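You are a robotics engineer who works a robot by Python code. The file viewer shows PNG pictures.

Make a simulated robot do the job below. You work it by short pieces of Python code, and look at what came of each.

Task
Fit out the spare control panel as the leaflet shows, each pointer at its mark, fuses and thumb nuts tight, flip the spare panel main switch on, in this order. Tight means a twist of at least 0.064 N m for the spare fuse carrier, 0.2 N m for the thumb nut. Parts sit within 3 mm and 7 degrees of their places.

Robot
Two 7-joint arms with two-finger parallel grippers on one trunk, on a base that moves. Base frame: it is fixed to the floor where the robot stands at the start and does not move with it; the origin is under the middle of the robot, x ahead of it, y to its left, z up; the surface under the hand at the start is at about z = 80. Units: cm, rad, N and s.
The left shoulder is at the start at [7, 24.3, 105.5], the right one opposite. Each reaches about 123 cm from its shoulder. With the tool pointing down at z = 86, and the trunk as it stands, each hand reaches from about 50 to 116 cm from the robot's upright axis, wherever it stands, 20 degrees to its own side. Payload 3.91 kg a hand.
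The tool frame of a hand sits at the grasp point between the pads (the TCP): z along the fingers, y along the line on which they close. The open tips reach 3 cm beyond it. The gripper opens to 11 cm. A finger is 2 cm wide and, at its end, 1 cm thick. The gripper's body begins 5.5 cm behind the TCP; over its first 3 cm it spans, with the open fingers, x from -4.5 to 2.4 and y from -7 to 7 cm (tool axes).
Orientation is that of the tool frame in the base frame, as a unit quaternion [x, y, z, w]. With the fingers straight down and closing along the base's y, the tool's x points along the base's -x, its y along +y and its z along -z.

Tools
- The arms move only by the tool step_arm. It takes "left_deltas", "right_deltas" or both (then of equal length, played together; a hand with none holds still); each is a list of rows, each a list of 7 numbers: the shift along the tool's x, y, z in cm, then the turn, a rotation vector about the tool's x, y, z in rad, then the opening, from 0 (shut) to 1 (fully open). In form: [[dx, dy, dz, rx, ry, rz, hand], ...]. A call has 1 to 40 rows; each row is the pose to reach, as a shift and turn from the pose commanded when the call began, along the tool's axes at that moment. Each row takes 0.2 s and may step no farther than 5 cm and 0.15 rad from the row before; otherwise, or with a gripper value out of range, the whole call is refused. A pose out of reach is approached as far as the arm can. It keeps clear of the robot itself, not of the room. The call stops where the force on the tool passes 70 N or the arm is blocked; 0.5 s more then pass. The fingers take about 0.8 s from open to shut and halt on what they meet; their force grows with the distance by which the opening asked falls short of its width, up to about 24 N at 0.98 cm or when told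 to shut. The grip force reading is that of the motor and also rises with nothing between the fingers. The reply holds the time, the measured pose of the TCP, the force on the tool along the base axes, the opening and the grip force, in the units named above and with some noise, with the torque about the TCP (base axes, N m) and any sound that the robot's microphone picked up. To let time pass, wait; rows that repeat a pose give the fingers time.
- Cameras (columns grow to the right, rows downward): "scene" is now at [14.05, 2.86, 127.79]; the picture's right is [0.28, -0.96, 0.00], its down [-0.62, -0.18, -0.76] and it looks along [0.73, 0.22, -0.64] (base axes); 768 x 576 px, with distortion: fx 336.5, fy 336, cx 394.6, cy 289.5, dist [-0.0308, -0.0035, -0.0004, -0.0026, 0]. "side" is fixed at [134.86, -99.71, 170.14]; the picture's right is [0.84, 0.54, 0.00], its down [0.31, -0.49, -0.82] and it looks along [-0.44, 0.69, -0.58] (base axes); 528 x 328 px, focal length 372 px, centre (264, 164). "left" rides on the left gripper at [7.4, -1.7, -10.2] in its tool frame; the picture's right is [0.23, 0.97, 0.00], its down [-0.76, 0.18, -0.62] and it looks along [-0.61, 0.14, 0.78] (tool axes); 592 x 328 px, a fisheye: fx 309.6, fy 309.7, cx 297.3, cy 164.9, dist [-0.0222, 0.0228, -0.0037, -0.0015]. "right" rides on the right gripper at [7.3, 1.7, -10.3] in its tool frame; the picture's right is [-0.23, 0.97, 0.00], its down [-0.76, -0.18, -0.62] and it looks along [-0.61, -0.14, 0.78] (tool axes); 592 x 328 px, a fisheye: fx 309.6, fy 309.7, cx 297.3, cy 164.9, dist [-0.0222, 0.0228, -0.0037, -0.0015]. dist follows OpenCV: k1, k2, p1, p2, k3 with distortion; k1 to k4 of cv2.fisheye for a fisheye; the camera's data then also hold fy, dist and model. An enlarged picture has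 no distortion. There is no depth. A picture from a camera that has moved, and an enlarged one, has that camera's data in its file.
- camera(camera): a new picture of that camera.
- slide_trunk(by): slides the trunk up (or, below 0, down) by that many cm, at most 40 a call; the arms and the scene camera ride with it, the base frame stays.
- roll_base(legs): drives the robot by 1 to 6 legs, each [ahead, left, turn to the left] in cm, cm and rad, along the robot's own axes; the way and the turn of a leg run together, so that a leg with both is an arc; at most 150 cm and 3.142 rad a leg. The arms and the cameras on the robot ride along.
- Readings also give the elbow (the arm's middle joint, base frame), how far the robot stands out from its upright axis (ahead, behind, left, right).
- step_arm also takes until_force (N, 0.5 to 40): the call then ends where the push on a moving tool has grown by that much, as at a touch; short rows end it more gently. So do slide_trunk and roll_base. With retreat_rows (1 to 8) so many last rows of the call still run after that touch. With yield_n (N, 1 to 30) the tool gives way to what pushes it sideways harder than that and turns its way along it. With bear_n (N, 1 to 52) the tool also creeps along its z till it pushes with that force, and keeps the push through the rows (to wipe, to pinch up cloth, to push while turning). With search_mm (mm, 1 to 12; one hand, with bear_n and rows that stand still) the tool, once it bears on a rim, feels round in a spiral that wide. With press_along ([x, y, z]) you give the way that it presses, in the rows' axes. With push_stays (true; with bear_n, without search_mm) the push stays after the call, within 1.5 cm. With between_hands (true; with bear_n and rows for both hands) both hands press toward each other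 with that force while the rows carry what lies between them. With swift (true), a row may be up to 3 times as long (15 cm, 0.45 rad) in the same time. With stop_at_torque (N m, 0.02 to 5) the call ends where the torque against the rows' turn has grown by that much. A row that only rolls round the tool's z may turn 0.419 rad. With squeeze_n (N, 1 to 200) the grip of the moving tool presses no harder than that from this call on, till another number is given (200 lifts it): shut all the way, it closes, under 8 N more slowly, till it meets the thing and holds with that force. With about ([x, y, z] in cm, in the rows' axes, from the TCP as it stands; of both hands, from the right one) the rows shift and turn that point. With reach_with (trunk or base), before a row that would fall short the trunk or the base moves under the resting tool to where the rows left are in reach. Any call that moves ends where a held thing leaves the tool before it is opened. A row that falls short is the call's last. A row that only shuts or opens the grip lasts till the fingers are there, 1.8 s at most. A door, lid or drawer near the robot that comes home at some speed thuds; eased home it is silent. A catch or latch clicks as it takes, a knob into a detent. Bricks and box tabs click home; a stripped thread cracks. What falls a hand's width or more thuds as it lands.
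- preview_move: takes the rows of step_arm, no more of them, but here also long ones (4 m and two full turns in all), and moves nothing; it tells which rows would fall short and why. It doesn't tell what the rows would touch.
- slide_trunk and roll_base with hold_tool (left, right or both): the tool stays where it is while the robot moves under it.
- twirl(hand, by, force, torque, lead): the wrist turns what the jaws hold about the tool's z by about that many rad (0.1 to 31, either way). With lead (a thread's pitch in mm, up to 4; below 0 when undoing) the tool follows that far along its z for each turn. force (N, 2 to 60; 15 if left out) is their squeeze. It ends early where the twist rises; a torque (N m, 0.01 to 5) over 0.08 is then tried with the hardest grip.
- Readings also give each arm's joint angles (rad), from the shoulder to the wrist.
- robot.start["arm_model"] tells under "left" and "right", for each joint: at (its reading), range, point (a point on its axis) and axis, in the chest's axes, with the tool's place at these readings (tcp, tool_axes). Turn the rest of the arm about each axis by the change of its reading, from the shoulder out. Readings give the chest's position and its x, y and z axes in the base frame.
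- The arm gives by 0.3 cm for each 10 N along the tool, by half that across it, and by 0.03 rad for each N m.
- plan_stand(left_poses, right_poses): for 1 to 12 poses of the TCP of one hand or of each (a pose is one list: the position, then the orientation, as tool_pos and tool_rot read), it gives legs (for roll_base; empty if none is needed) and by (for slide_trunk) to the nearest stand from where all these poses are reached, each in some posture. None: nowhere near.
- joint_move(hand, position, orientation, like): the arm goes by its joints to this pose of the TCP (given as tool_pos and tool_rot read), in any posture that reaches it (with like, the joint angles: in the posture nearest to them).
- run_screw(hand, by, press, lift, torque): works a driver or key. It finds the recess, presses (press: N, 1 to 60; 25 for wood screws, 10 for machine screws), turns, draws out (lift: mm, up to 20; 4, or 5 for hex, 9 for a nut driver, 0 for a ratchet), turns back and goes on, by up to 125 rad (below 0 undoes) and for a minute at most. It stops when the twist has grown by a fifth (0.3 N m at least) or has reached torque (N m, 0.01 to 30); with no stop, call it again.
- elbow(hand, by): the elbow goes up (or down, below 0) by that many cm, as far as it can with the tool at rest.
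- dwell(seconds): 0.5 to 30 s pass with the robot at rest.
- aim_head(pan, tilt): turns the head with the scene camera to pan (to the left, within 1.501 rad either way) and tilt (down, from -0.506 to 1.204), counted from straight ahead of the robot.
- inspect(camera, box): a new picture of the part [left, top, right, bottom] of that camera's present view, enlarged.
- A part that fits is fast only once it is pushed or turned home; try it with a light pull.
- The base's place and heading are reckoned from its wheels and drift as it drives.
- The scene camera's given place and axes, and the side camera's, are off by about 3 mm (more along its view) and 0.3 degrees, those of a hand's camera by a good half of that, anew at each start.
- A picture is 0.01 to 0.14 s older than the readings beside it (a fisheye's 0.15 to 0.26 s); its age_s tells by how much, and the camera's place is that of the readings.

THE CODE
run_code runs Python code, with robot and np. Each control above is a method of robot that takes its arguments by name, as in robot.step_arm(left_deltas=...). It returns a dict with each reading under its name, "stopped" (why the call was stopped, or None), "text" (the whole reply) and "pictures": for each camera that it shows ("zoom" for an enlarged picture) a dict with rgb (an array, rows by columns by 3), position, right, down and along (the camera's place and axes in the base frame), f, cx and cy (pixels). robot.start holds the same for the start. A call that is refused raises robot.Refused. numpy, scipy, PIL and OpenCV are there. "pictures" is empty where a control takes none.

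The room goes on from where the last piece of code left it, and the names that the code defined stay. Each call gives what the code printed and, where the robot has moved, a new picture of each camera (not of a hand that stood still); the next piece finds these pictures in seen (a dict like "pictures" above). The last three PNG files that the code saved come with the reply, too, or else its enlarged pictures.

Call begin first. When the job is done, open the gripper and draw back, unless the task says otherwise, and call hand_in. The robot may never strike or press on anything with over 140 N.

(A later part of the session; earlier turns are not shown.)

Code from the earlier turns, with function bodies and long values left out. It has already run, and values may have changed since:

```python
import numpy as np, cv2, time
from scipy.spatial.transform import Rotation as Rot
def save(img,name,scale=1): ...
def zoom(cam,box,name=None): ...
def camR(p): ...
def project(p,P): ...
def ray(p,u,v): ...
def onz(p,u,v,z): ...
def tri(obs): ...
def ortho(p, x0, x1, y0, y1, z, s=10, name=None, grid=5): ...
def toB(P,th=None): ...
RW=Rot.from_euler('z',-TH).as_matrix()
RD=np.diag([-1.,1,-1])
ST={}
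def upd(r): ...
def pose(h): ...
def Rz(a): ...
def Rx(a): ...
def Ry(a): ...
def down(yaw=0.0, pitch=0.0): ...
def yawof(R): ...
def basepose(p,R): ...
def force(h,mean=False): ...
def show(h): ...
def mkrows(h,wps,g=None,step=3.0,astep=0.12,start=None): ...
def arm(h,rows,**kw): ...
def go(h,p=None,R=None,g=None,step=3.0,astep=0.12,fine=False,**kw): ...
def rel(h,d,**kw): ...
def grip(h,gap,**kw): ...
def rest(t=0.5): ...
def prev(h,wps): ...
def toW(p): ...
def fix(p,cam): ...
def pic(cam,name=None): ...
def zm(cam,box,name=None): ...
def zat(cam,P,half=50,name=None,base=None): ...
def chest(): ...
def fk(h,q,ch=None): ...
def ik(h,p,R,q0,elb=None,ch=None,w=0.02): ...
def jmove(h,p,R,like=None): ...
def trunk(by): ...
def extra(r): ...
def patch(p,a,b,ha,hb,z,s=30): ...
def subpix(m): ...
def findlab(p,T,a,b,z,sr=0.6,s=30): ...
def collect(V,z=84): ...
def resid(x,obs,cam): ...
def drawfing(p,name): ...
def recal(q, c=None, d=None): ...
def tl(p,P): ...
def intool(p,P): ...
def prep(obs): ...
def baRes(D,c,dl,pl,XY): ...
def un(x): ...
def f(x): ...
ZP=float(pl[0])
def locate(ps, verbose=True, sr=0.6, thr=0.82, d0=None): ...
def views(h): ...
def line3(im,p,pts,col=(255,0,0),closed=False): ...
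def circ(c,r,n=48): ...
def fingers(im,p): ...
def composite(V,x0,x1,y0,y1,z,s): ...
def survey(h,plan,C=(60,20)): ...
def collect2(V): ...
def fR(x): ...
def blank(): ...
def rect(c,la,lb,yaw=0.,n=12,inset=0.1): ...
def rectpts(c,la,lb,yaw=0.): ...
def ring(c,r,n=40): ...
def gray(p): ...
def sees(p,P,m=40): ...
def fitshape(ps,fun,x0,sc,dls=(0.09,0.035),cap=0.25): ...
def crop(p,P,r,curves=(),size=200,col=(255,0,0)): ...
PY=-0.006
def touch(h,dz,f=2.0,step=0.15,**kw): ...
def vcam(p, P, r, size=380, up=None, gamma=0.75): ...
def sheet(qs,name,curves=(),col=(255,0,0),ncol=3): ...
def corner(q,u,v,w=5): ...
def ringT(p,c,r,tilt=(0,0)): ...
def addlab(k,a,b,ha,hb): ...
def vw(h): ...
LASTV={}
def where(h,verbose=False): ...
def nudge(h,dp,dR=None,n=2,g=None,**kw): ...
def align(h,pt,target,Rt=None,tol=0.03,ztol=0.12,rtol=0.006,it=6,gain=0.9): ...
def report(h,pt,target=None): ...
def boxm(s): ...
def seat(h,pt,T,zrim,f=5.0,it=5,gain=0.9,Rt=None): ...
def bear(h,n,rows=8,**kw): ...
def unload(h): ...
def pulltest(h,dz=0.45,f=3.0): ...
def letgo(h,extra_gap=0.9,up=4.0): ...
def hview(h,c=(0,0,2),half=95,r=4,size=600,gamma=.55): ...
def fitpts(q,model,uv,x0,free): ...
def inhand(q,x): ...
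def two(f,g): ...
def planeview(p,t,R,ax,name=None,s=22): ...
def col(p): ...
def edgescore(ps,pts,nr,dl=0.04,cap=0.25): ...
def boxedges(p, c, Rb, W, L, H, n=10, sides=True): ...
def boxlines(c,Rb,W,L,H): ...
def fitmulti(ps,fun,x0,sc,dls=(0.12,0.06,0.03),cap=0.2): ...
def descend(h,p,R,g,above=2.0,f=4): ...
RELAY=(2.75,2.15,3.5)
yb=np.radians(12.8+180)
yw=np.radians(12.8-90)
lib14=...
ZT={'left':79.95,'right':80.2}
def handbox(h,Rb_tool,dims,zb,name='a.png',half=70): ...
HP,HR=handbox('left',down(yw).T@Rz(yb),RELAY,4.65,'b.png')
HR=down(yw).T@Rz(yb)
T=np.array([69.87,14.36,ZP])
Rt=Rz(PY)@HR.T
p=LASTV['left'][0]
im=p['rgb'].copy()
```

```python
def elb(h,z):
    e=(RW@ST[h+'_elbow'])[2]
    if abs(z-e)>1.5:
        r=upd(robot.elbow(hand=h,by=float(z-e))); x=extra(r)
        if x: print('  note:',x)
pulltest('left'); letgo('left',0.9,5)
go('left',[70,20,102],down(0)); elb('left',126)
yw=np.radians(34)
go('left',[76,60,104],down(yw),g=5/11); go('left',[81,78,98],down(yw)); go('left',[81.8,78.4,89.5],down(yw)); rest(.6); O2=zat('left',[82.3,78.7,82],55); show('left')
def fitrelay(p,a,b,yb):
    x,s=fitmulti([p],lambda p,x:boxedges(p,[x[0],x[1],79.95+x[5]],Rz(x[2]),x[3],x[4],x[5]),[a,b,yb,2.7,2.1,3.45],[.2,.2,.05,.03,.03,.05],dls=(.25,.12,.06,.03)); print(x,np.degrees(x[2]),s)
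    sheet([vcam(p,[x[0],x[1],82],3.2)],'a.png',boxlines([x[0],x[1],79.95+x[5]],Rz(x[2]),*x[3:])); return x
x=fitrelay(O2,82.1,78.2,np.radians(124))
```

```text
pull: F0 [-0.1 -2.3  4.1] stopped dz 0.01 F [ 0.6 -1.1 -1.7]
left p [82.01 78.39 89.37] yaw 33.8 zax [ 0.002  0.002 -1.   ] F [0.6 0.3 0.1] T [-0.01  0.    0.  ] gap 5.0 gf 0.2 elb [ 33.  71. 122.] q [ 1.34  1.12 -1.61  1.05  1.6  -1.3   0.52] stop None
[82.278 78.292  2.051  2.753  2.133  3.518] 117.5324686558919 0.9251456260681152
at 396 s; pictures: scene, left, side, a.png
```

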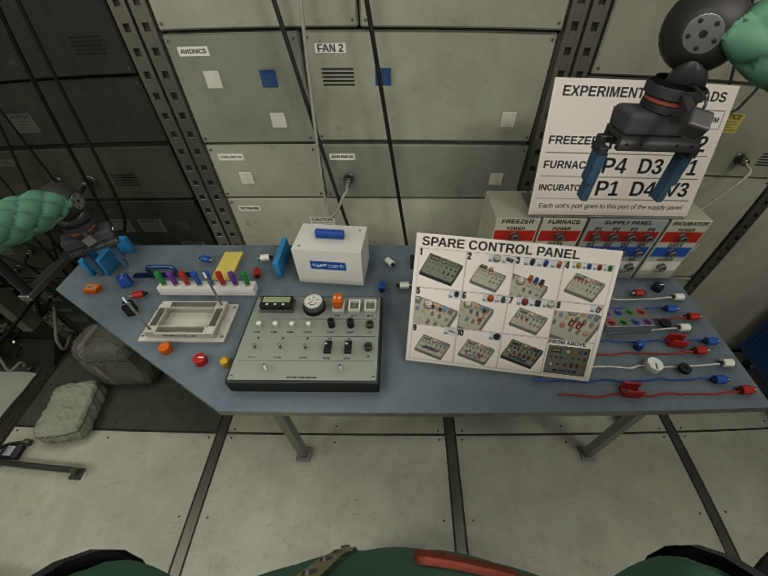

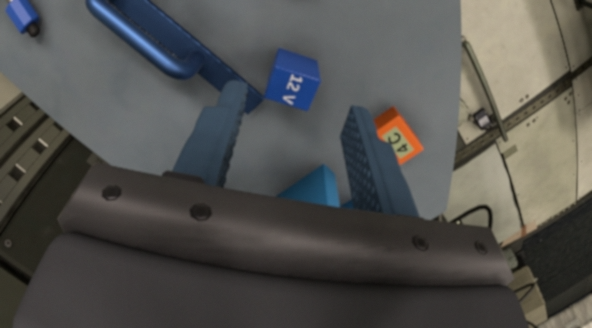

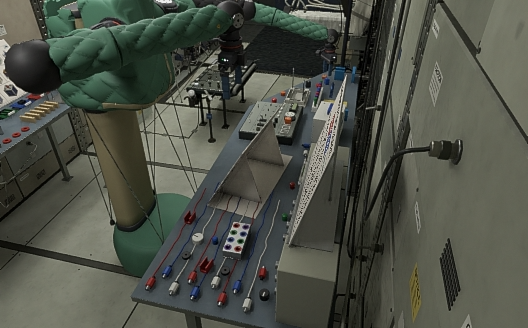

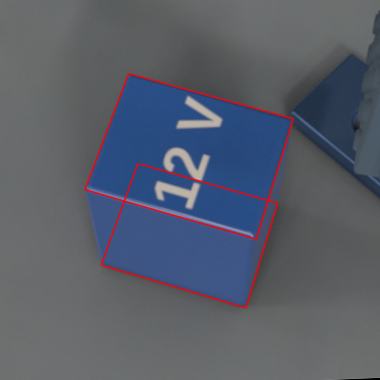

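```python
yb=x[2]; yw=yb-np.pi/2
if descend('left',[x[0],x[1],84.55],down(yw),4.2):
    grip('left',0,squeeze_n=24); show('left'); zb=pose('left')[0][2]-ZT['left']; rel('left',[0,0,4],step=0.8); rest(.5)
    HP,_=handbox('left',down(yw).T@Rz(yb),RELAY,zb,'b.png'); HR=down(yw).T@Rz(yb)
    T=np.array([69.837,10.372,ZP]); Rt=Rz(PY)@HR.T; print(np.degrees(yawof(Rt)))
    go('left',[80,76,104],down(yw)); go('left',[72,35,104],down(-.5)); go('left',[T[0],T[1],100],Rt); elb('left',122); go('left',[T[0],T[1],91.5],Rt,step=1.5); show('left')
    align('left',HP,[T[0],T[1],85.8],Rt,tol=.1,ztol=.2,it=4)
    p=LASTV['left'][0]; im=p['rgb'].copy(); line3(im,p,rectpts([T[0],T[1],85.45],2.84,2.25,PY),(0,255,0)); line3(im,p,rectpts(tl(p,HP),2.72,2.13,PY)); save(im,'a.png',.7)
```

```text
left p [82.27 78.38 84.54] yaw 27.0 zax [-0.     0.002 -1.   ] F [ 0.1  0.1 -0.9] T [-0.02  0.03  0.  ] gap 4.21 gf 0.0 elb [ 35.  70. 119.] q [ 1.27  1.08 -1.59  0.99  1.61 -1.24  0.38] stop None
left p [82.28 78.38 84.57] yaw 27.0 zax [-0.002 -0.    -1.   ] F [0.2 0.6 0.9] T [ 0.01 -0.03  0.03] gap 2.67 gf 24.0 elb [ 35.  70. 120.] q [ 1.27  1.08 -1.59  0.99  1.61 -1.25  0.38] stop None
 in hand bottom [ 0.096 -0.18 ] 4.619999999999976 dims [2.74 2.14 3.32] tilt/turn [ 2.89 -0.23] score 0.98
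-90.3437746770785
left p [70.01 10.61 91.62] yaw -90.0 zax [ 0.002  0.004 -1.   ] F [ 0.4 -0.4 -0.1] T [ 0.03 -0.    0.01] gap 2.67 gf 24.0 elb [ 50.  56. 118.] q [ 1.34  0.7  -1.61  1.92  1.32 -1.45 -0.33] stop None
 align n 8 err [ 0.141 -0.355 -1.261] rot [-0.21  0.1  -0.35]
 align n 7 err [-0.028  0.131 -0.166] rot [ 0.44 -0.04  0.21]
 align n 6 err [ 0.176 -0.016  0.236] rot [-0.41 -0.01  0.16]
 align n 7 err [-0.175 -0.106 -0.181] rot [ 0.12  0.52 -0.38]
 align n 7 err [-0.138  0.073  0.119] rot [ 0.22 -0.07  0.13]
at 419 s; pictures: scene, left, side, b.png, a.png
```

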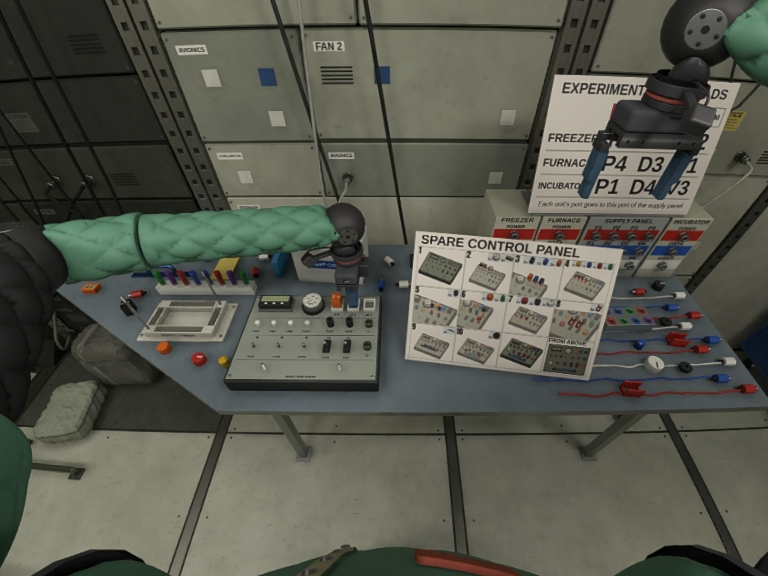

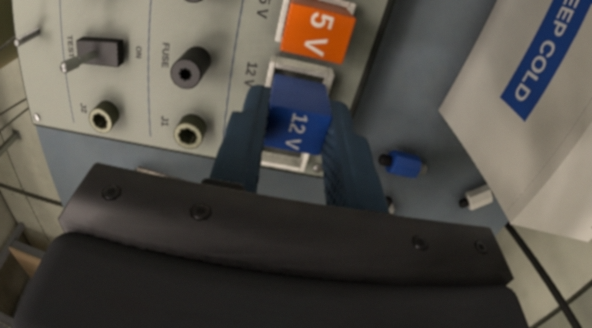

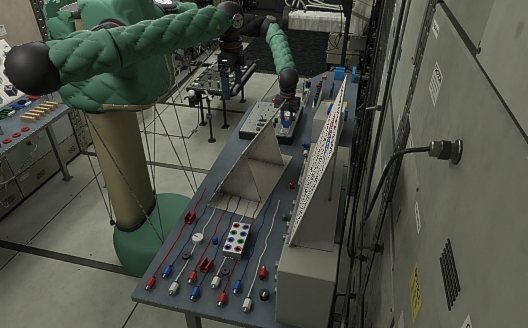

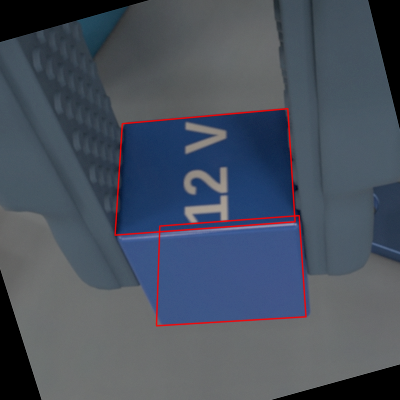

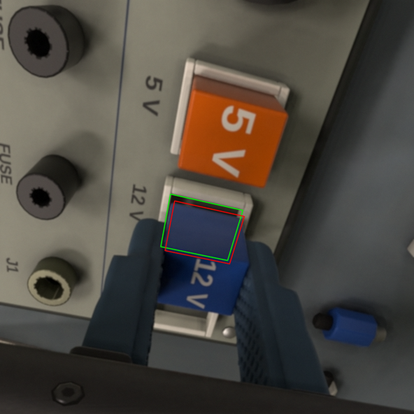

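```python
r=bear('left',22,rows=8,search_mm=3); show('left'); report('left',HP,T)
save(LASTV['left'][0]['rgb'],'a.png',.6)
```

```text
bear: the left tool went since the first touch: [-0.02, 0.02, -0.78] | heard: snap | stopped in row 8 (left hand): it sank and bears again, or is held from two sides; the commanded pose is now the measured one
left p [69.96 10.2  89.11] yaw -90.7 zax [-0.003  0.    -1.   ] F [-0.1 -0.8  2. ] T [-0.1   0.07  0.05] gap 2.67 gf 23.8 elb [ 50.  56. 117.] q [ 1.32  0.69 -1.63  1.9   1.31 -1.42 -0.34] stop stopped in row 8 (left hand): it sank and bears again, or is held from two sides; the commanded pose is now the measured one
 part [69.65  10.491 84.528] off [-0.187  0.119  0.153] n 6 F [ 0.5 -0.2  1.8] T [-0.06  0.    0.01] gap 2.67
at 423 s; pictures: scene, left, side, a.png
```

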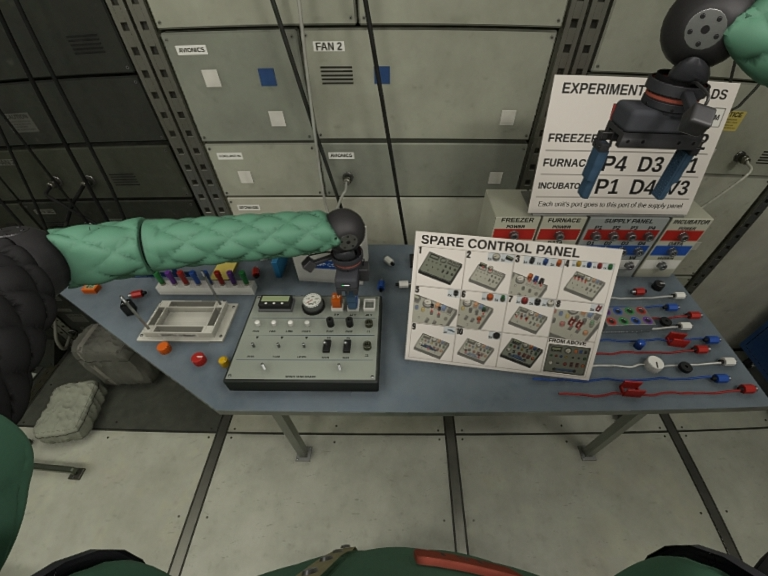

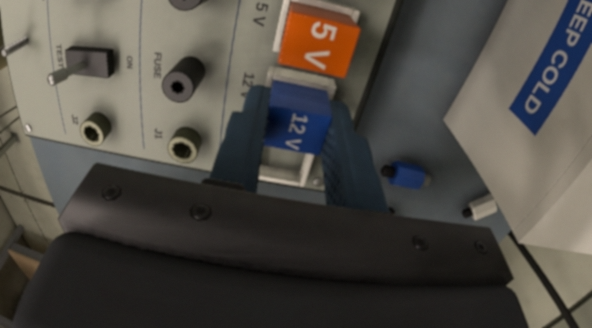

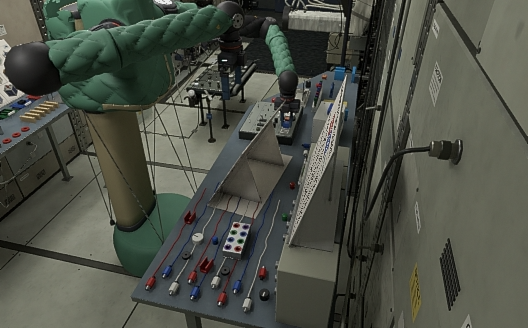

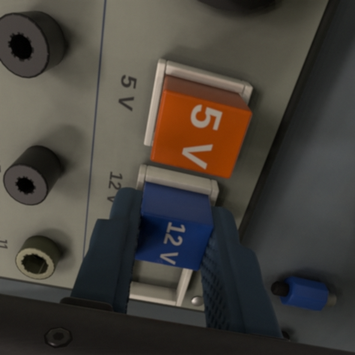

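```python
pulltest('left'); letgo('left',0.9,5)
go('left',[70,20,104],down(-.5)); 
yw=np.radians(108)
go('left',[72,60,106],down(0.8),g=5/11); go('left',[71.8,71,100],down(yw)); elb('left',126); go('left',[71.7,71,89.5],down(yw),until_force=5); rest(.6); O2=zat('left',[71.4,71.3,82],55); show('left')
x=fitrelay(O2,71.5,71.1,np.radians(198))
```

```text
pull: F0 [ 0.5 -0.6  1.7] stopped dz 0.00 F [ 0.2 -0.4 -1.3]
left p [71.78 70.81 89.43] yaw 108.0 zax [-0.001  0.001 -1.   ] F [-0.3  1.2 -0.1] T [-0.02  0.02  0.02] gap 5.01 gf 0.0 elb [ 23.  76. 122.] q [ 1.32  1.33 -1.6   1.5   1.52 -1.29  2.07] stop None
[71.763 71.33   3.54   2.722  2.098  3.338] 202.83081373131486 0.7691336870193481
at 443 s; pictures: scene, left, side, a.png
```

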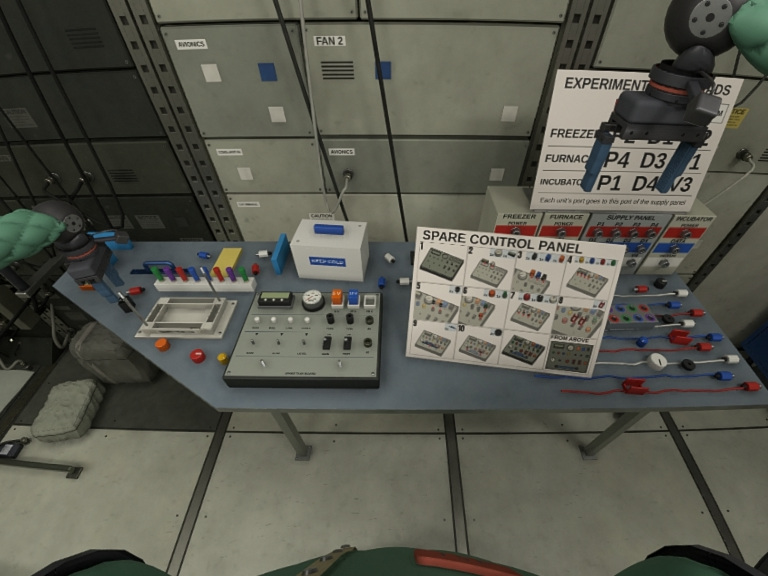

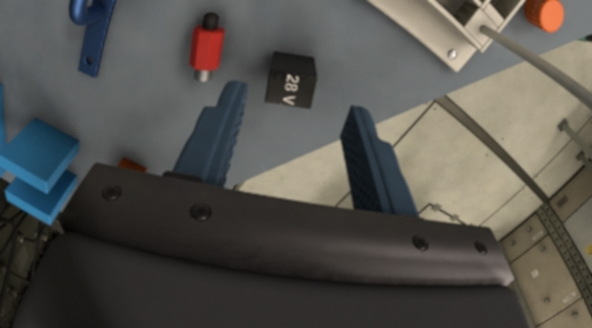

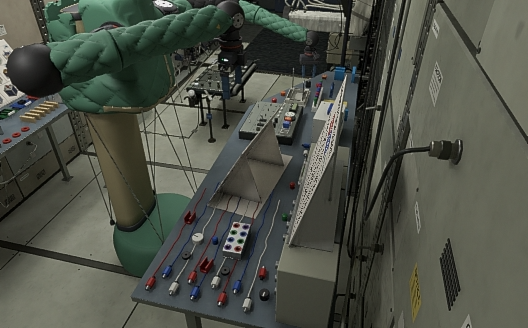

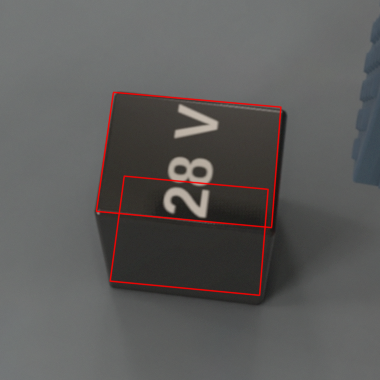

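```python
yb=x[2]; yw=yb-np.pi/2
if descend('left',[71.72,71.25,84.55],down(yw),4.2):
    grip('left',0,squeeze_n=22); show('left'); zb=pose('left')[0][2]-ZT['left']; rel('left',[0,0,4],step=0.8); rest(.5)
    HP,_=handbox('left',down(yw).T@Rz(yb),RELAY,zb,'b.png'); HR=down(yw).T@Rz(yb)
    T=np.array([69.81,6.39,ZP]); Rt=Rz(PY)@HR.T; print(np.degrees(yawof(Rt)))
    go('left',[72,71,106],down(yw)); go('left',[72,40,106],down(0.2)); go('left',[T[0],T[1]+4,102],Rt); elb('left',122); go('left',[T[0],T[1],96],Rt); go('left',[T[0],T[1],91.5],Rt,step=1.5); show('left')
    align('left',HP,[T[0],T[1],85.8],Rt,tol=.12,ztol=.25,rtol=.01,it=4)
    p=LASTV['left'][0]; im=p['rgb'].copy(); line3(im,p,rectpts([T[0],T[1],85.45],2.84,2.25,PY),(0,255,0)); line3(im,p,rectpts(tl(p,HP),2.72,2.13,PY)); save(im,'a.png',.7)
```

```text
left p [71.76 71.38 84.55] yaw 113.0 zax [-0.004 -0.002 -1.   ] F [0.  0.  0.1] T [ 0.02 -0.01 -0.01] gap 4.18 gf 0.0 elb [ 24.  75. 121.] q [ 1.25  1.3  -1.6   1.46  1.52 -1.22  2.14] stop None
left p [71.7  71.38 84.45] yaw 112.9 zax [ 0.004 -0.001 -1.   ] F [ 0.5 -1.4  0. ] T [ 0.01 -0.    0.  ] gap 2.7 gf 24.0 elb [ 24.  76. 121.] q [ 1.25  1.3  -1.6   1.46  1.52 -1.21  2.14] stop None
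 in hand bottom [0.117 0.05 ] 4.499999999999986 dims [2.56 2.   3.85] tilt/turn [-3.49 -1.23] score 0.49
-90.3437746770785
left p [69.86  6.24 91.62] yaw -90.2 zax [-0.002 -0.004 -1.   ] F [ 0.1  0.4 -0.5] T [ 0.04 -0.   -0.01] gap 2.7 gf 23.9 elb [ 52.  53. 117.] q [ 1.35  0.63 -1.62  1.9   1.34 -1.46 -0.28] stop None
 align n 6 err [ 0.033  0.037 -1.379] rot [ 0.35 -0.09 -0.16]
 align n 5 err [-0.031 -0.161 -0.202] rot [ 0.46 -0.03 -0.27]
 align n 4 err [-0.224 -0.095  0.082] rot [-0.21 -0.12  0.38]
 align n 4 err [-0.277  0.038  0.17 ] rot [-0.78  0.73  0.03]
 align n 4 err [-0.054 -0.228 -0.034] rot [0.24 0.06 0.08]
at 466 s; pictures: scene, left, side, b.png, a.png
```

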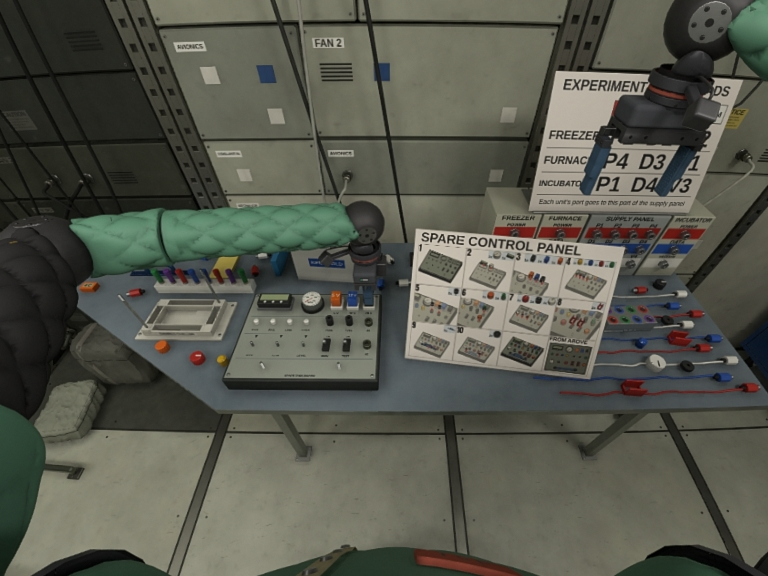

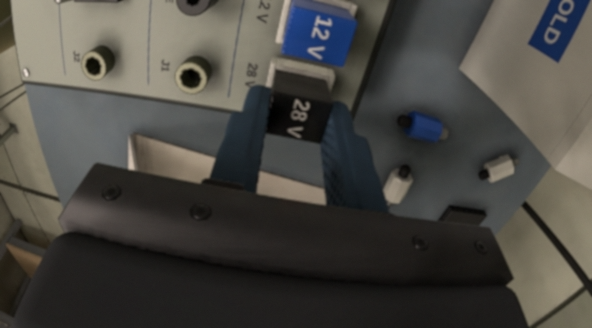

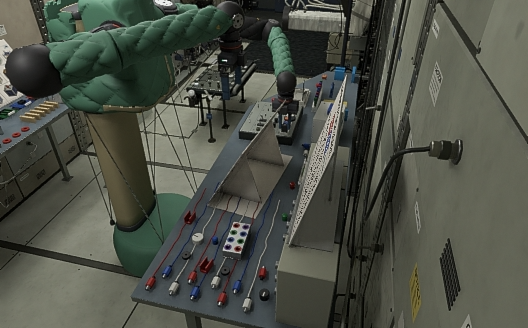

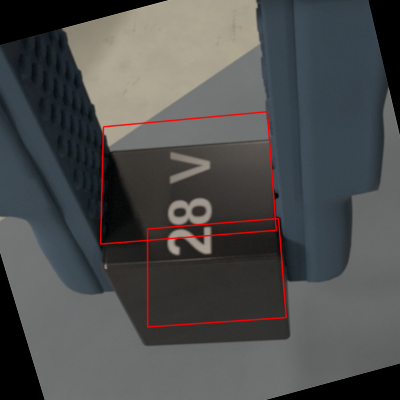

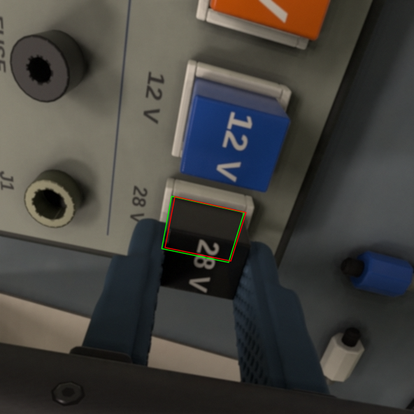

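```python
lib14 = r'''
ZT={'left':79.95,'right':80.2}
def handbox(h,Rb_tool,dims,zb,name='a.png',half=70):
    dims=np.array(dims,float); c0=np.array([0,0,zb-dims[2]])
    b=pic(h); z=zat(h,tl(b,c0+[0,0,1]),half,base=b); t,R=z['tool']
    def geo(x):
        Rh=Rot.from_rotvec([0,x[3],x[4]]).as_matrix()@Rb_tool; d=dims*[x[2],x[2],1]+[0,0,x[5]]; return np.array([x[0],x[1],zb])+Rh@[0,0,d[2]],Rh,d
    def fun(p,x):
        c,Rh,d=geo(x); return boxedges(p,t+R@c,R@Rh,*d)
    x,s=max((fitmulti([z],fun,[x0,0,1,0,0,0],[.1,.1,.02,.02,.02,.05]) for x0 in(-.3,0,.3,.6)),key=lambda t:t[1]); c,Rh,d=geo(x)
    print(' in hand bottom',x[:2].round(3),zb,'dims',d.round(2),'tilt/turn',np.degrees(x[3:5]).round(2),'score %.2f'%s)
    q=vcam(z,tl(z,c0+[0,0,1]),3.3,400,up=-R[:,0]); sheet([q],name,boxlines(t+R@c,R@Rh,*d))
    return np.array([x[0],x[1],zb]),Rh
'''
open('lib14.py','w').write(lib14); exec(lib14)
rel('left',[0,0,3.5],step=.8); rest(.5)
HP,HR2=handbox('left',HR,RELAY,4.55,'b.png')
```

```text
in hand bottom [ 0.719 -0.051] 4.55 dims [2.59 2.02 3.5 ] tilt/turn [-1.33  0.35] score 0.79
at 468 s; pictures: scene, left, side, b.png
```

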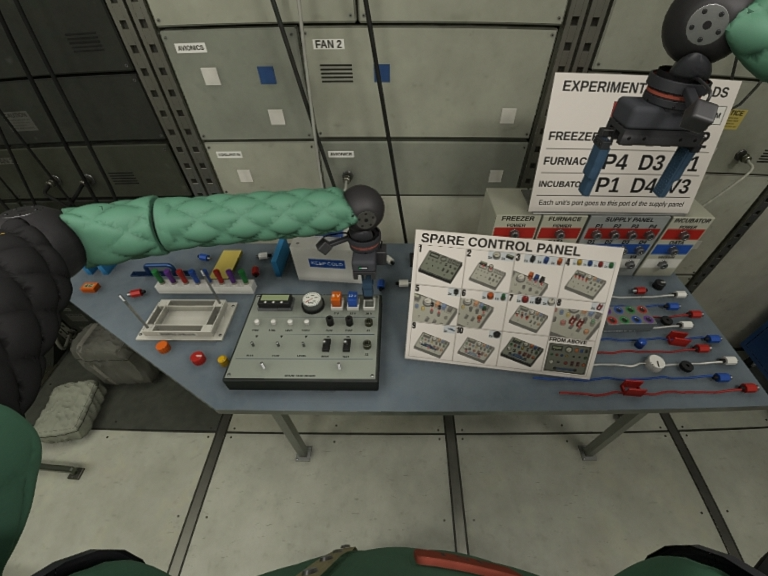

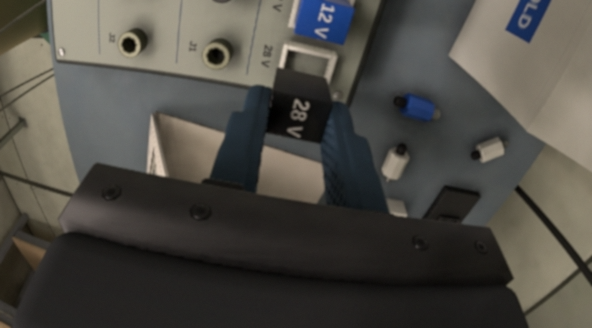

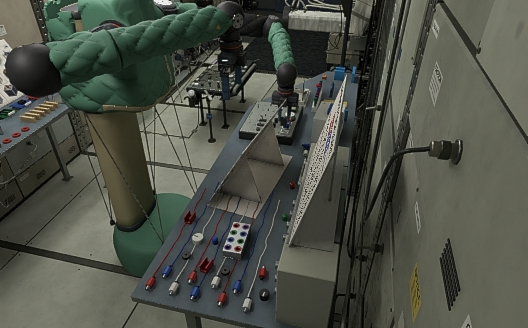

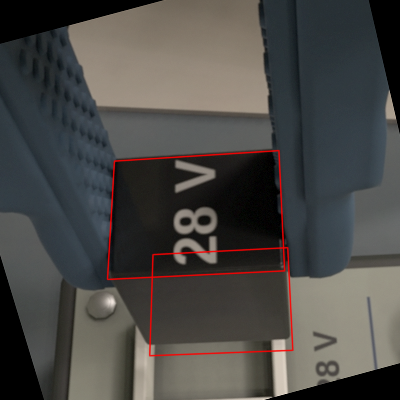

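```python
go('left',[64,22,98],pose('left')[1]); rest(.6)
H=hview('left',c=(0.4,0,2.8),half=60,r=2.6,size=640,gamma=.5); save(H['rgb'],'a.png')
t,R=pose('left'); zs=zat('scene',t+[0,0,-3],24); save(vcam(zs,t+[0,0,-3],3.5,480)['rgb'],'b.png')
```

```text
at 470 s; pictures: scene, left, side, a.png, b.png
```

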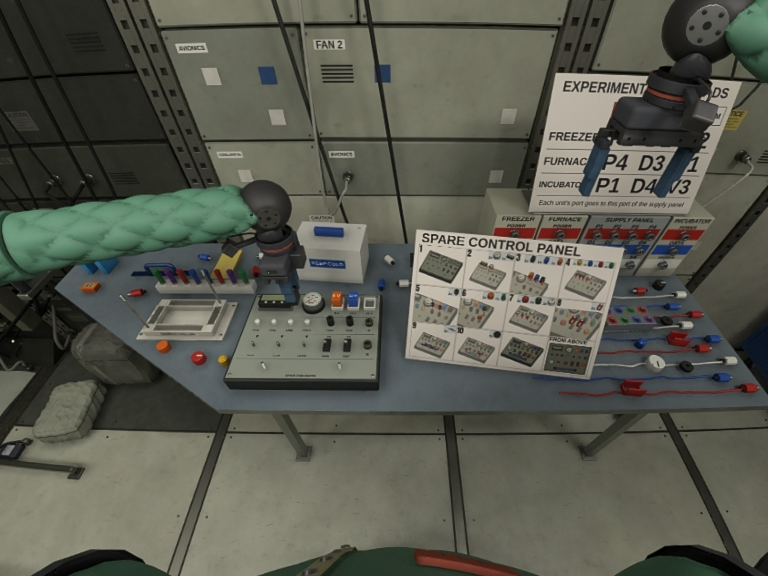

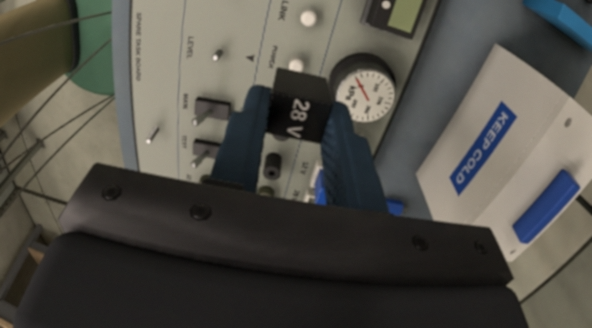

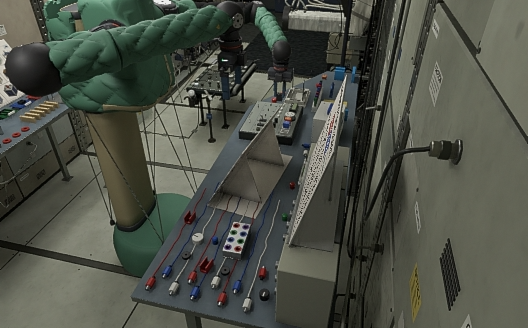

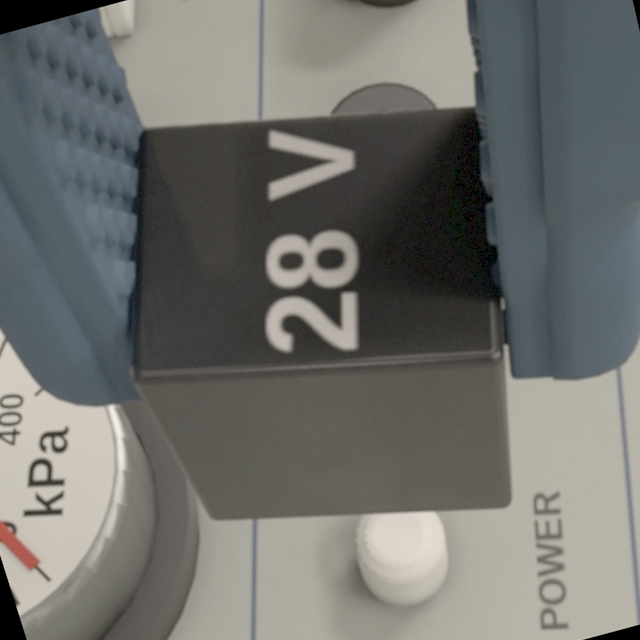

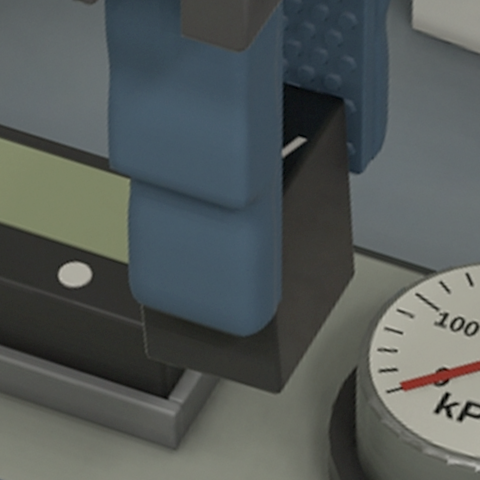

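```python
def boxcorners(q,uv,dims,c0):
    t,R=q['tool']; rv=Rot.from_matrix(R@RD).as_rotvec()
    x,e=fitpts(q,boxm,uv,[*tl(q,c0),*rv,*dims],[0,1,2,3,4,5]); c,Rh=inhand(q,x)
    print('top',c.round(3),'rot(tool axes)',np.degrees(Rot.from_matrix(Rh@RD).as_rotvec()).round(2),'bottom',(c+Rh@[0,0,-dims[2]]).round(3),'rms',round(e,2)); return c+Rh@[0,0,-dims[2]],Rh
uv=[(143,129),(478,106),(132,374),(505,354),(212,520),(512,506)]
for Hh in (3.4,3.5):
    HP,Rh=boxcorners(H,uv,(2.12,2.71,Hh),[0.5,0,1.1])
blank()
```

```text
top [ 0.259 -0.096  1.672] rot(tool axes) [-0.83 -1.82 -0.74] bottom [ 0.152 -0.047  5.07 ] rms 2.67
top [ 0.253 -0.095  1.683] rot(tool axes) [-0.98 -2.35 -0.76] bottom [ 0.11  -0.034  5.179] rms 2.79
at 470 s; pictures: none, as the robot has not moved
```

```python
q=vcam(zs,t+[0,0,-3],3.5,480); q['tool']=H['tool']; q['gap']=2.7
ims=[]
for c,rot in [([0.259,-0.096,1.672],[-.83,-1.82,-.74]),([0.6,-0.05,1.1],[0,-2,0])]:
    im=q['rgb'].copy(); Rh=Rot.from_rotvec(np.radians(rot)).as_matrix()@RD; tt,RR=q['tool']
    for L in boxlines(tl(q,c),RR@Rh,2.12,2.71,3.45): line3(im,q,L,(0,255,0))
    fingers(im,q); line3(im,q,tl(q,[[1,-2.35,0.3],[1,-2.35,3],[-1,-2.35,3],[-1,-2.35,.3]])); ims.append(im)
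save(np.hstack(ims),'a.png')
```

```text
at 470 s; pictures: a.png
```

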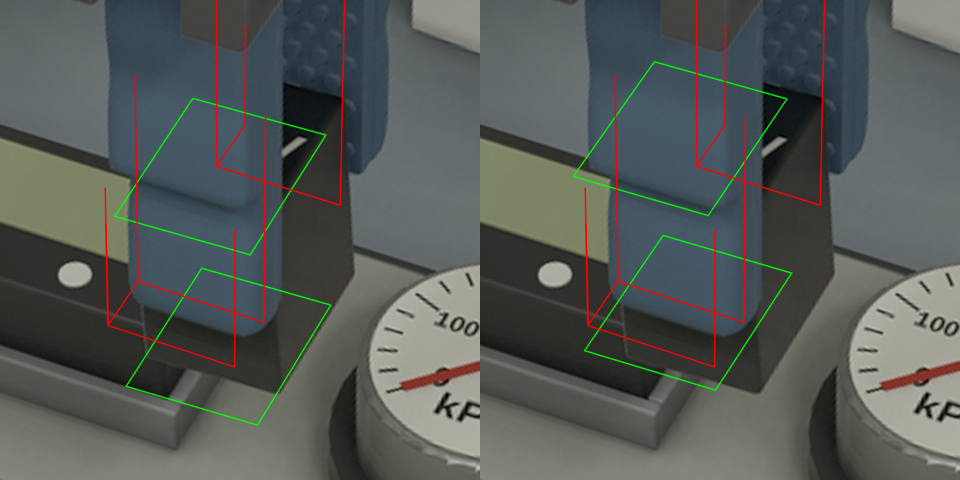

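```python
HP=np.array([0.13,-0.04,5.12])
go('left',[T[0],T[1],97],Rt); go('left',[T[0],T[1]-.13,92],Rt,step=1.5)
align('left',HP,[T[0],T[1],85.9],None,tol=.12,ztol=.25,it=3)
r=bear('left',22,rows=8,search_mm=3); show('left'); report('left',HP,T)
save(LASTV['left'][0]['rgb'],'a.png',.6)
```

```text
align n 6 err [ 0.121 -0.211 -0.932] rot [0. 0. 0.]
 align n 5 err [-0.106 -0.013 -0.037] rot [0. 0. 0.]
  bear: the left tool went since the first touch: [0.02, -0.04, -0.79] | heard: snap | stopped in row 8 (left hand): it sank and bears again, or is held from two sides; the commanded pose is now the measured one
left p [69.86  6.1  89.64] yaw -90.6 zax [-0.003  0.005 -1.   ] F [-1.1 -2.   0.3] T [ 0.03  0.08 -0.03] gap 2.7 gf 24.3 elb [ 52.  52. 116.] q [ 1.34  0.62 -1.63  1.89  1.32 -1.45 -0.29] stop stopped in row 8 (left hand): it sank and bears again, or is held from two sides; the commanded pose is now the measured one
 part [69.713  6.299 84.555] off [-0.097 -0.091  0.18 ] n 4 F [ 0.7 -1.5 -1.2] T [ 0.    0.06 -0.04] gap 2.7
at 479 s; pictures: scene, left, side, a.png
```

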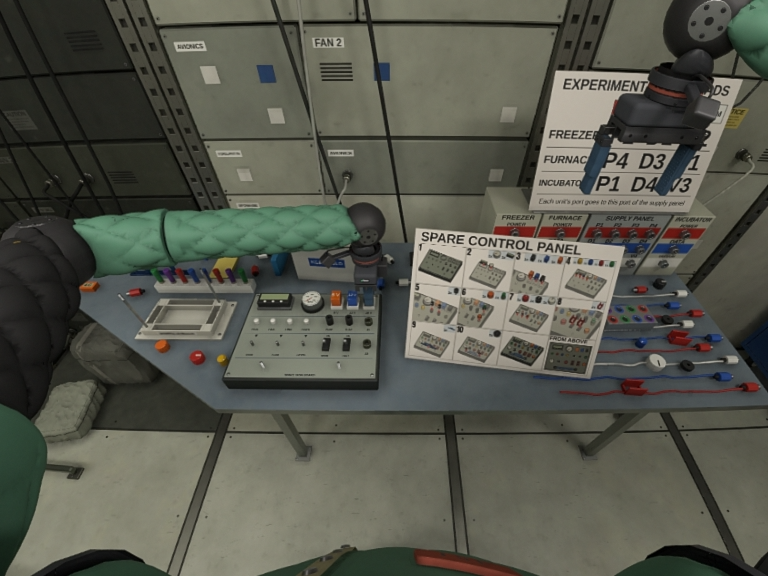

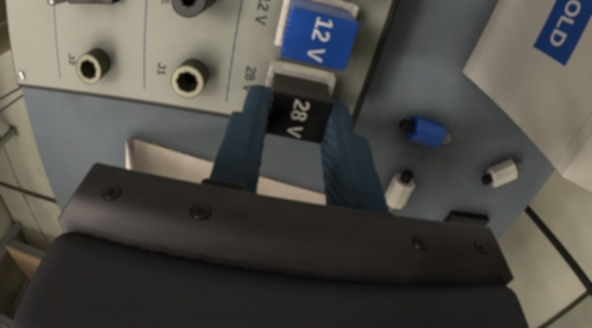

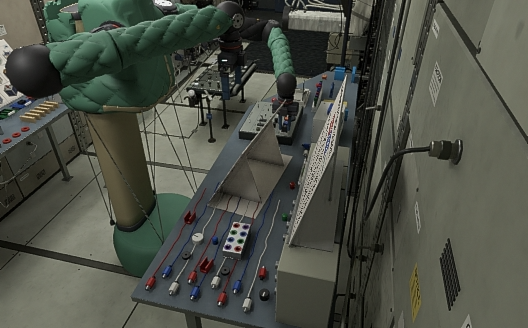

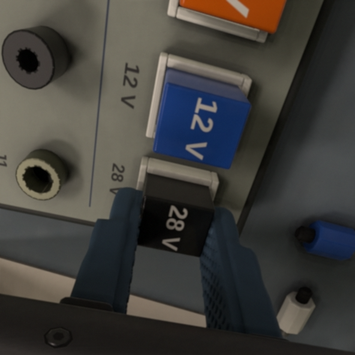

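```python
pulltest('left'); letgo('left',0.9,5)
go('left',[69,16,97],down(np.radians(-90)),g=1.0); rest(.6); where('left',True); Va=LASTV['left']
go('left',[64,11,98],down(0)); rest(.6); where('left',True); Vb=LASTV['left']
cur=[]
for k,c in {'5V':(69.87,14.36),'12V':(69.837,10.372),'28V':(69.81,6.39)}.items():
    x,s=fitmulti([Va[0],Vb[0]],lambda p,x:boxedges(p,x[:3],Rz(x[3]),2.68,2.09,3.4,sides=False),[*c,87.85,PY],[.05,.05,.1,.01],dls=(.1,.05,.03)); print(k,x,round(s,2)); cur+=boxlines(x[:3],Rz(x[3]),2.68,2.09,3.4)[:1]
sheet([vcam(p,[69.8,10.4,87],7,450) for p in (Va[0],Vb[0])],'a.png',cur)
go('left',[56,30,102],down(0)); go('left',[53,46,98],down(0,0.15)); rest(.6); Y1=views('left'); show('left')
ortho(Y1[0],48,68,34,62,81,28,'b.png',2)
```

```text
pull: F0 [ 0.7 -1.4 -1.6] stopped dz 0.00 F [-0.  -1.8 -1.8]
locate: n 14 rms 0.002 d [-0.042 -0.015  0.021] [ 0.02 -0.    0.06]
locate: n 18 rms 0.002 d [-0.097  0.138  0.016] [ 0.11 -0.02 -0.01]
5V [69.94  14.323 87.728 -0.005] 0.72
12V [69.821 10.329 87.951 -0.004] 0.65
28V [69.782  6.553 87.98   0.01 ] 0.68
left p [53.03 46.19 97.9 ] yaw 0.0 zax [-0.144 -0.004 -0.99 ] F [-0.2 -0.2 -0.6] T [ 0.02 -0.02  0.  ] gap 11.01 gf 0.1 elb [ 17.  77. 124.] q [ 1.24  1.45 -1.44  2.2   1.52 -1.53  0.75] stop None
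at 495 s; pictures: scene, left, side, a.png, b.png
```

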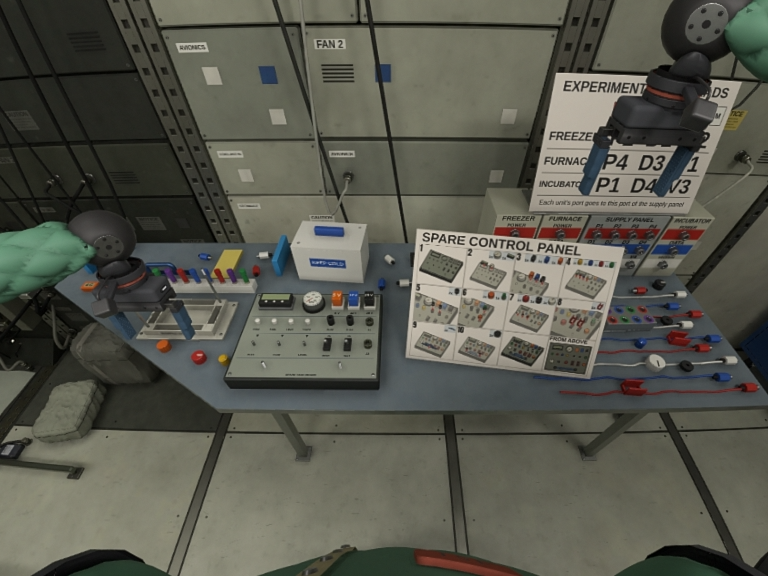

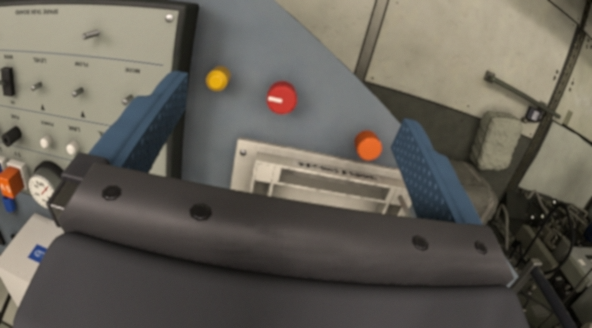

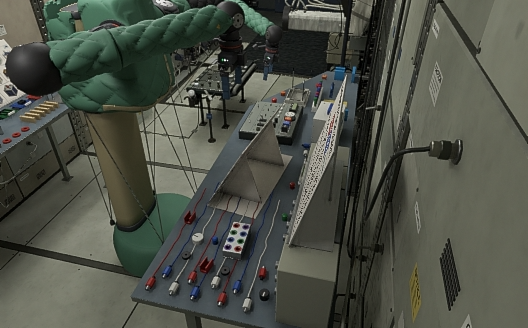

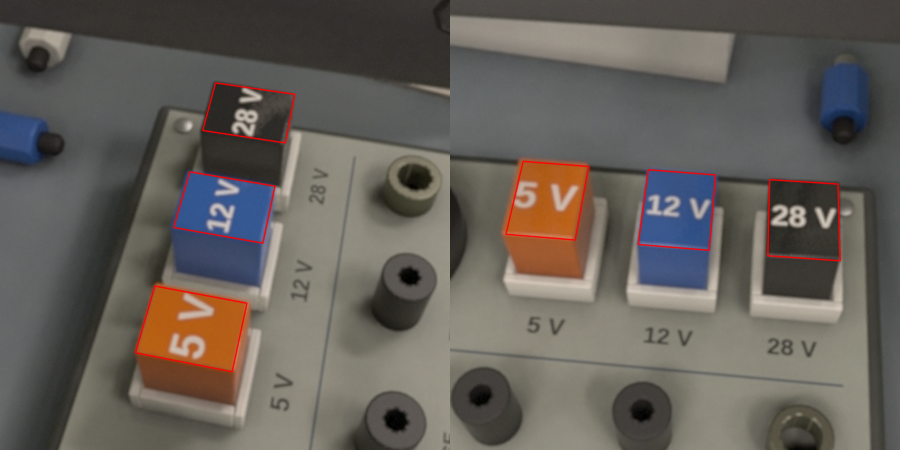

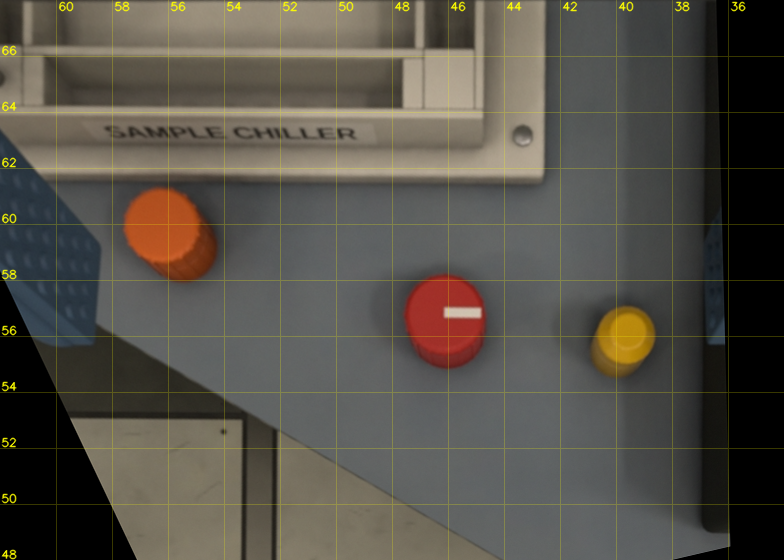

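```python
lib15 = r'''
def cyledges(p,c,Rb,r,H,rt=None,top=True,side=(.08,.85),arc=70):
    # c = centre of the bottom; visible: near bottom arc, both flanks, top circle (radius rt)
    c=np.array(c,float); o=Rb.T@(p['position']-c); ph=np.arctan2(o[1],o[0]); al=np.arccos(min(.99,r/np.hypot(o[0],o[1]))); pts=[];tg=[]
    a=ph+np.radians(np.linspace(-arc,arc,24)); pts.append(np.c_[r*np.cos(a),r*np.sin(a),0*a]); tg.append(np.c_[-np.sin(a),np.cos(a),0*a])
    for s in(-1,1):
        z=np.linspace(*side,10)*H; pts.append(np.c_[0*z+r*np.cos(ph+s*al),0*z+r*np.sin(ph+s*al),z]); tg.append(np.c_[0*z,0*z,0*z+1])
    if top:
        rt=r if rt is None else rt; a=ph+np.pi+np.radians(np.linspace(-75,75,24)); pts.append(np.c_[rt*np.cos(a),rt*np.sin(a),0*a+H]); tg.append(np.c_[-np.sin(a),np.cos(a),0*a])
    P=np.vstack(pts); N=np.cross(np.vstack(tg),P-o); N/=np.linalg.norm(N,axis=1)[:,None]
    return c+P@Rb.T, N@Rb.T
def cyllines(c,Rb,r,H,rt=None):
    return [np.array(c)+circ([0,0,0],r)@Rb.T,np.array(c)+circ([0,0,H],r if rt is None else rt)@Rb.T]
I3=np.eye(3)
def fitcyl(ps,a,b,z0,r,H,name='a.png',spread=0.4,R=None):
    best=None
    for da,db in [(0,0),(spread,0),(-spread,0),(0,spread),(0,-spread)]:
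        x,s=fitmulti(ps,lambda p,x:cyledges(p,[x[0],x[1],z0],I3,x[2],x[3]),[a+da,b+db,r,H],[.15,.15,.04,.1],dls=(.2,.1,.05,.03))
        if best is None or s>best[1]: best=(x,s)
    x,s=best; print(' cyl',x.round(3),'score %.2f'%s)
    sheet([vcam(p,[x[0],x[1],z0+H/2],R or max(2.2,1.7*r),380,gamma=.6) for p in ps],name,cyllines([x[0],x[1],z0],I3,x[2],x[3])); return x
def handcyl(h,r,H,zb,Rh=None,name='b.png',half=55,freez=True):
    Rh=RD if Rh is None else Rh
    b=pic(h); z=zat(h,tl(b,[0,0,zb-H/2]),half,base=b); t,R=z['tool']
    x,s=max((fitmulti([z],lambda p,x:cyledges(p,t+R@[x[0],x[1],zb],R@Rh,x[2],x[3],side=(.03,.25)),[x0,0,r,H],[.1,.1,.03,.08]) for x0 in(-.3,0,.3,.6)),key=lambda t:t[1])
    o=intool(z,z['position']); c=np.array([x[0],x[1],zb]); c2=o+(c-o)*r/x[2]
    print(' in hand bottom',c.round(3),'r,H',x[2:].round(3),'score %.2f'%s,'| if r is',r,':',c2.round(2))
    sheet([vcam(z,tl(z,[0,0,zb-H/2]),max(2.2,1.7*r),400,up=-R[:,0],gamma=.6)],name,cyllines(t+R@c,R@Rh,x[2],x[3])); return c
'''
open('lib15.py','w').write(lib15); exec(lib15)
yw=np.radians(-90)
go('left',[55.7,42,95],down(yw),g=3.6/11); go('left',[55.7,40.5,89],down(yw)); rest(.6); Y2=zat('left',[55.7,40,81],50); show('left')
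x=fitcyl([Y2],55.6,40.1,79.95,0.95,1.9)
```

```text
left p [55.82 40.44 88.95] yaw -90.3 zax [ 0.002  0.004 -1.   ] F [-0.4 -0.2  0.6] T [-0.02 -0.    0.01] gap 3.59 gf 0.1 elb [ 22.  76. 121.] q [ 1.22  1.33 -1.59  2.2   1.27 -1.33 -0.67] stop None
 cyl [55.723 39.697  0.994  1.917] score 0.96
at 500 s; pictures: scene, left, side, a.png
```

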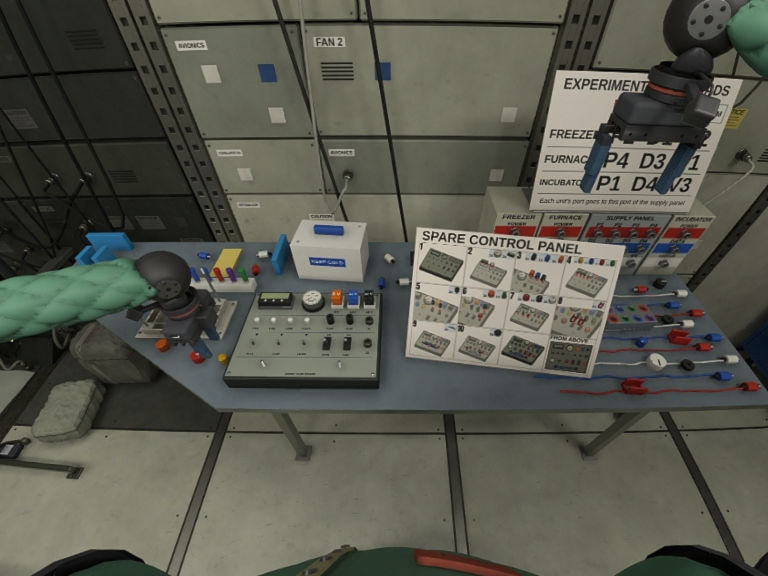

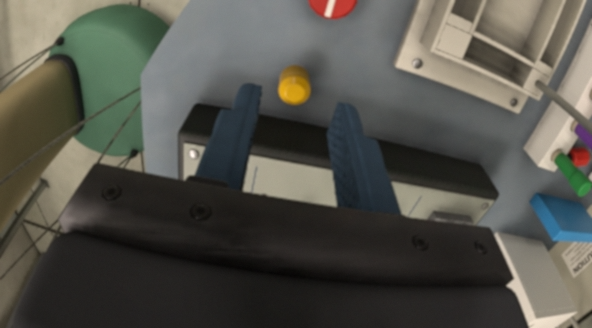

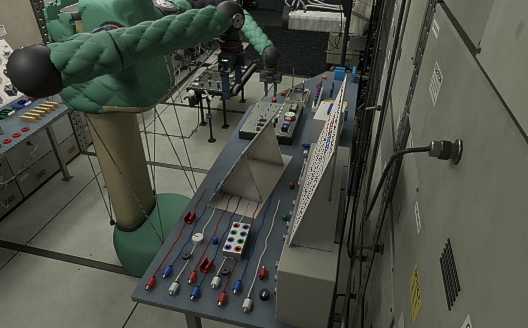

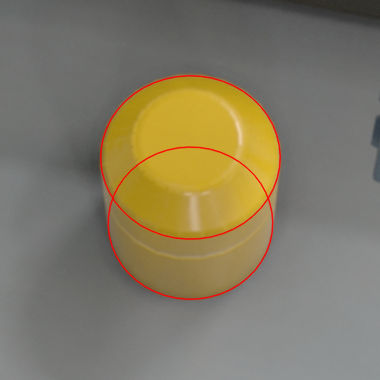

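```python
xx,s=fitmulti([Y2,Y1[0]],lambda p,x:cyledges(p,x[:3],I3,x[3],x[4]),[55.7,39.85,80.1,.98,1.9],[.1,.1,.1,.03,.08],dls=(.2,.1,.05,.03)); print(xx,s)
descend('left',[55.7,39.8,83.55],down(yw),3.4)
c=handcyl('left',0.98,1.9,pose('left')[0][2]-79.95)
```

```text
[55.691 39.832 80.288  0.98   1.862] 0.8609844446182251
left p [55.65 39.68 83.51] yaw -90.2 zax [-0.001  0.004 -1.   ] F [-0.3 -0.1  0.9] T [ 0.   -0.02 -0.03] gap 3.4 gf 0.1 elb [ 24.  75. 119.] q [ 1.14  1.29 -1.62  2.15  1.2  -1.26 -0.65] stop None
 in hand bottom [0.018 0.168 3.56 ] r,H [0.991 1.909] score 0.97 | if r is 0.98 : [0.1  0.15 3.41]
at 504 s; pictures: scene, left, side, b.png
```

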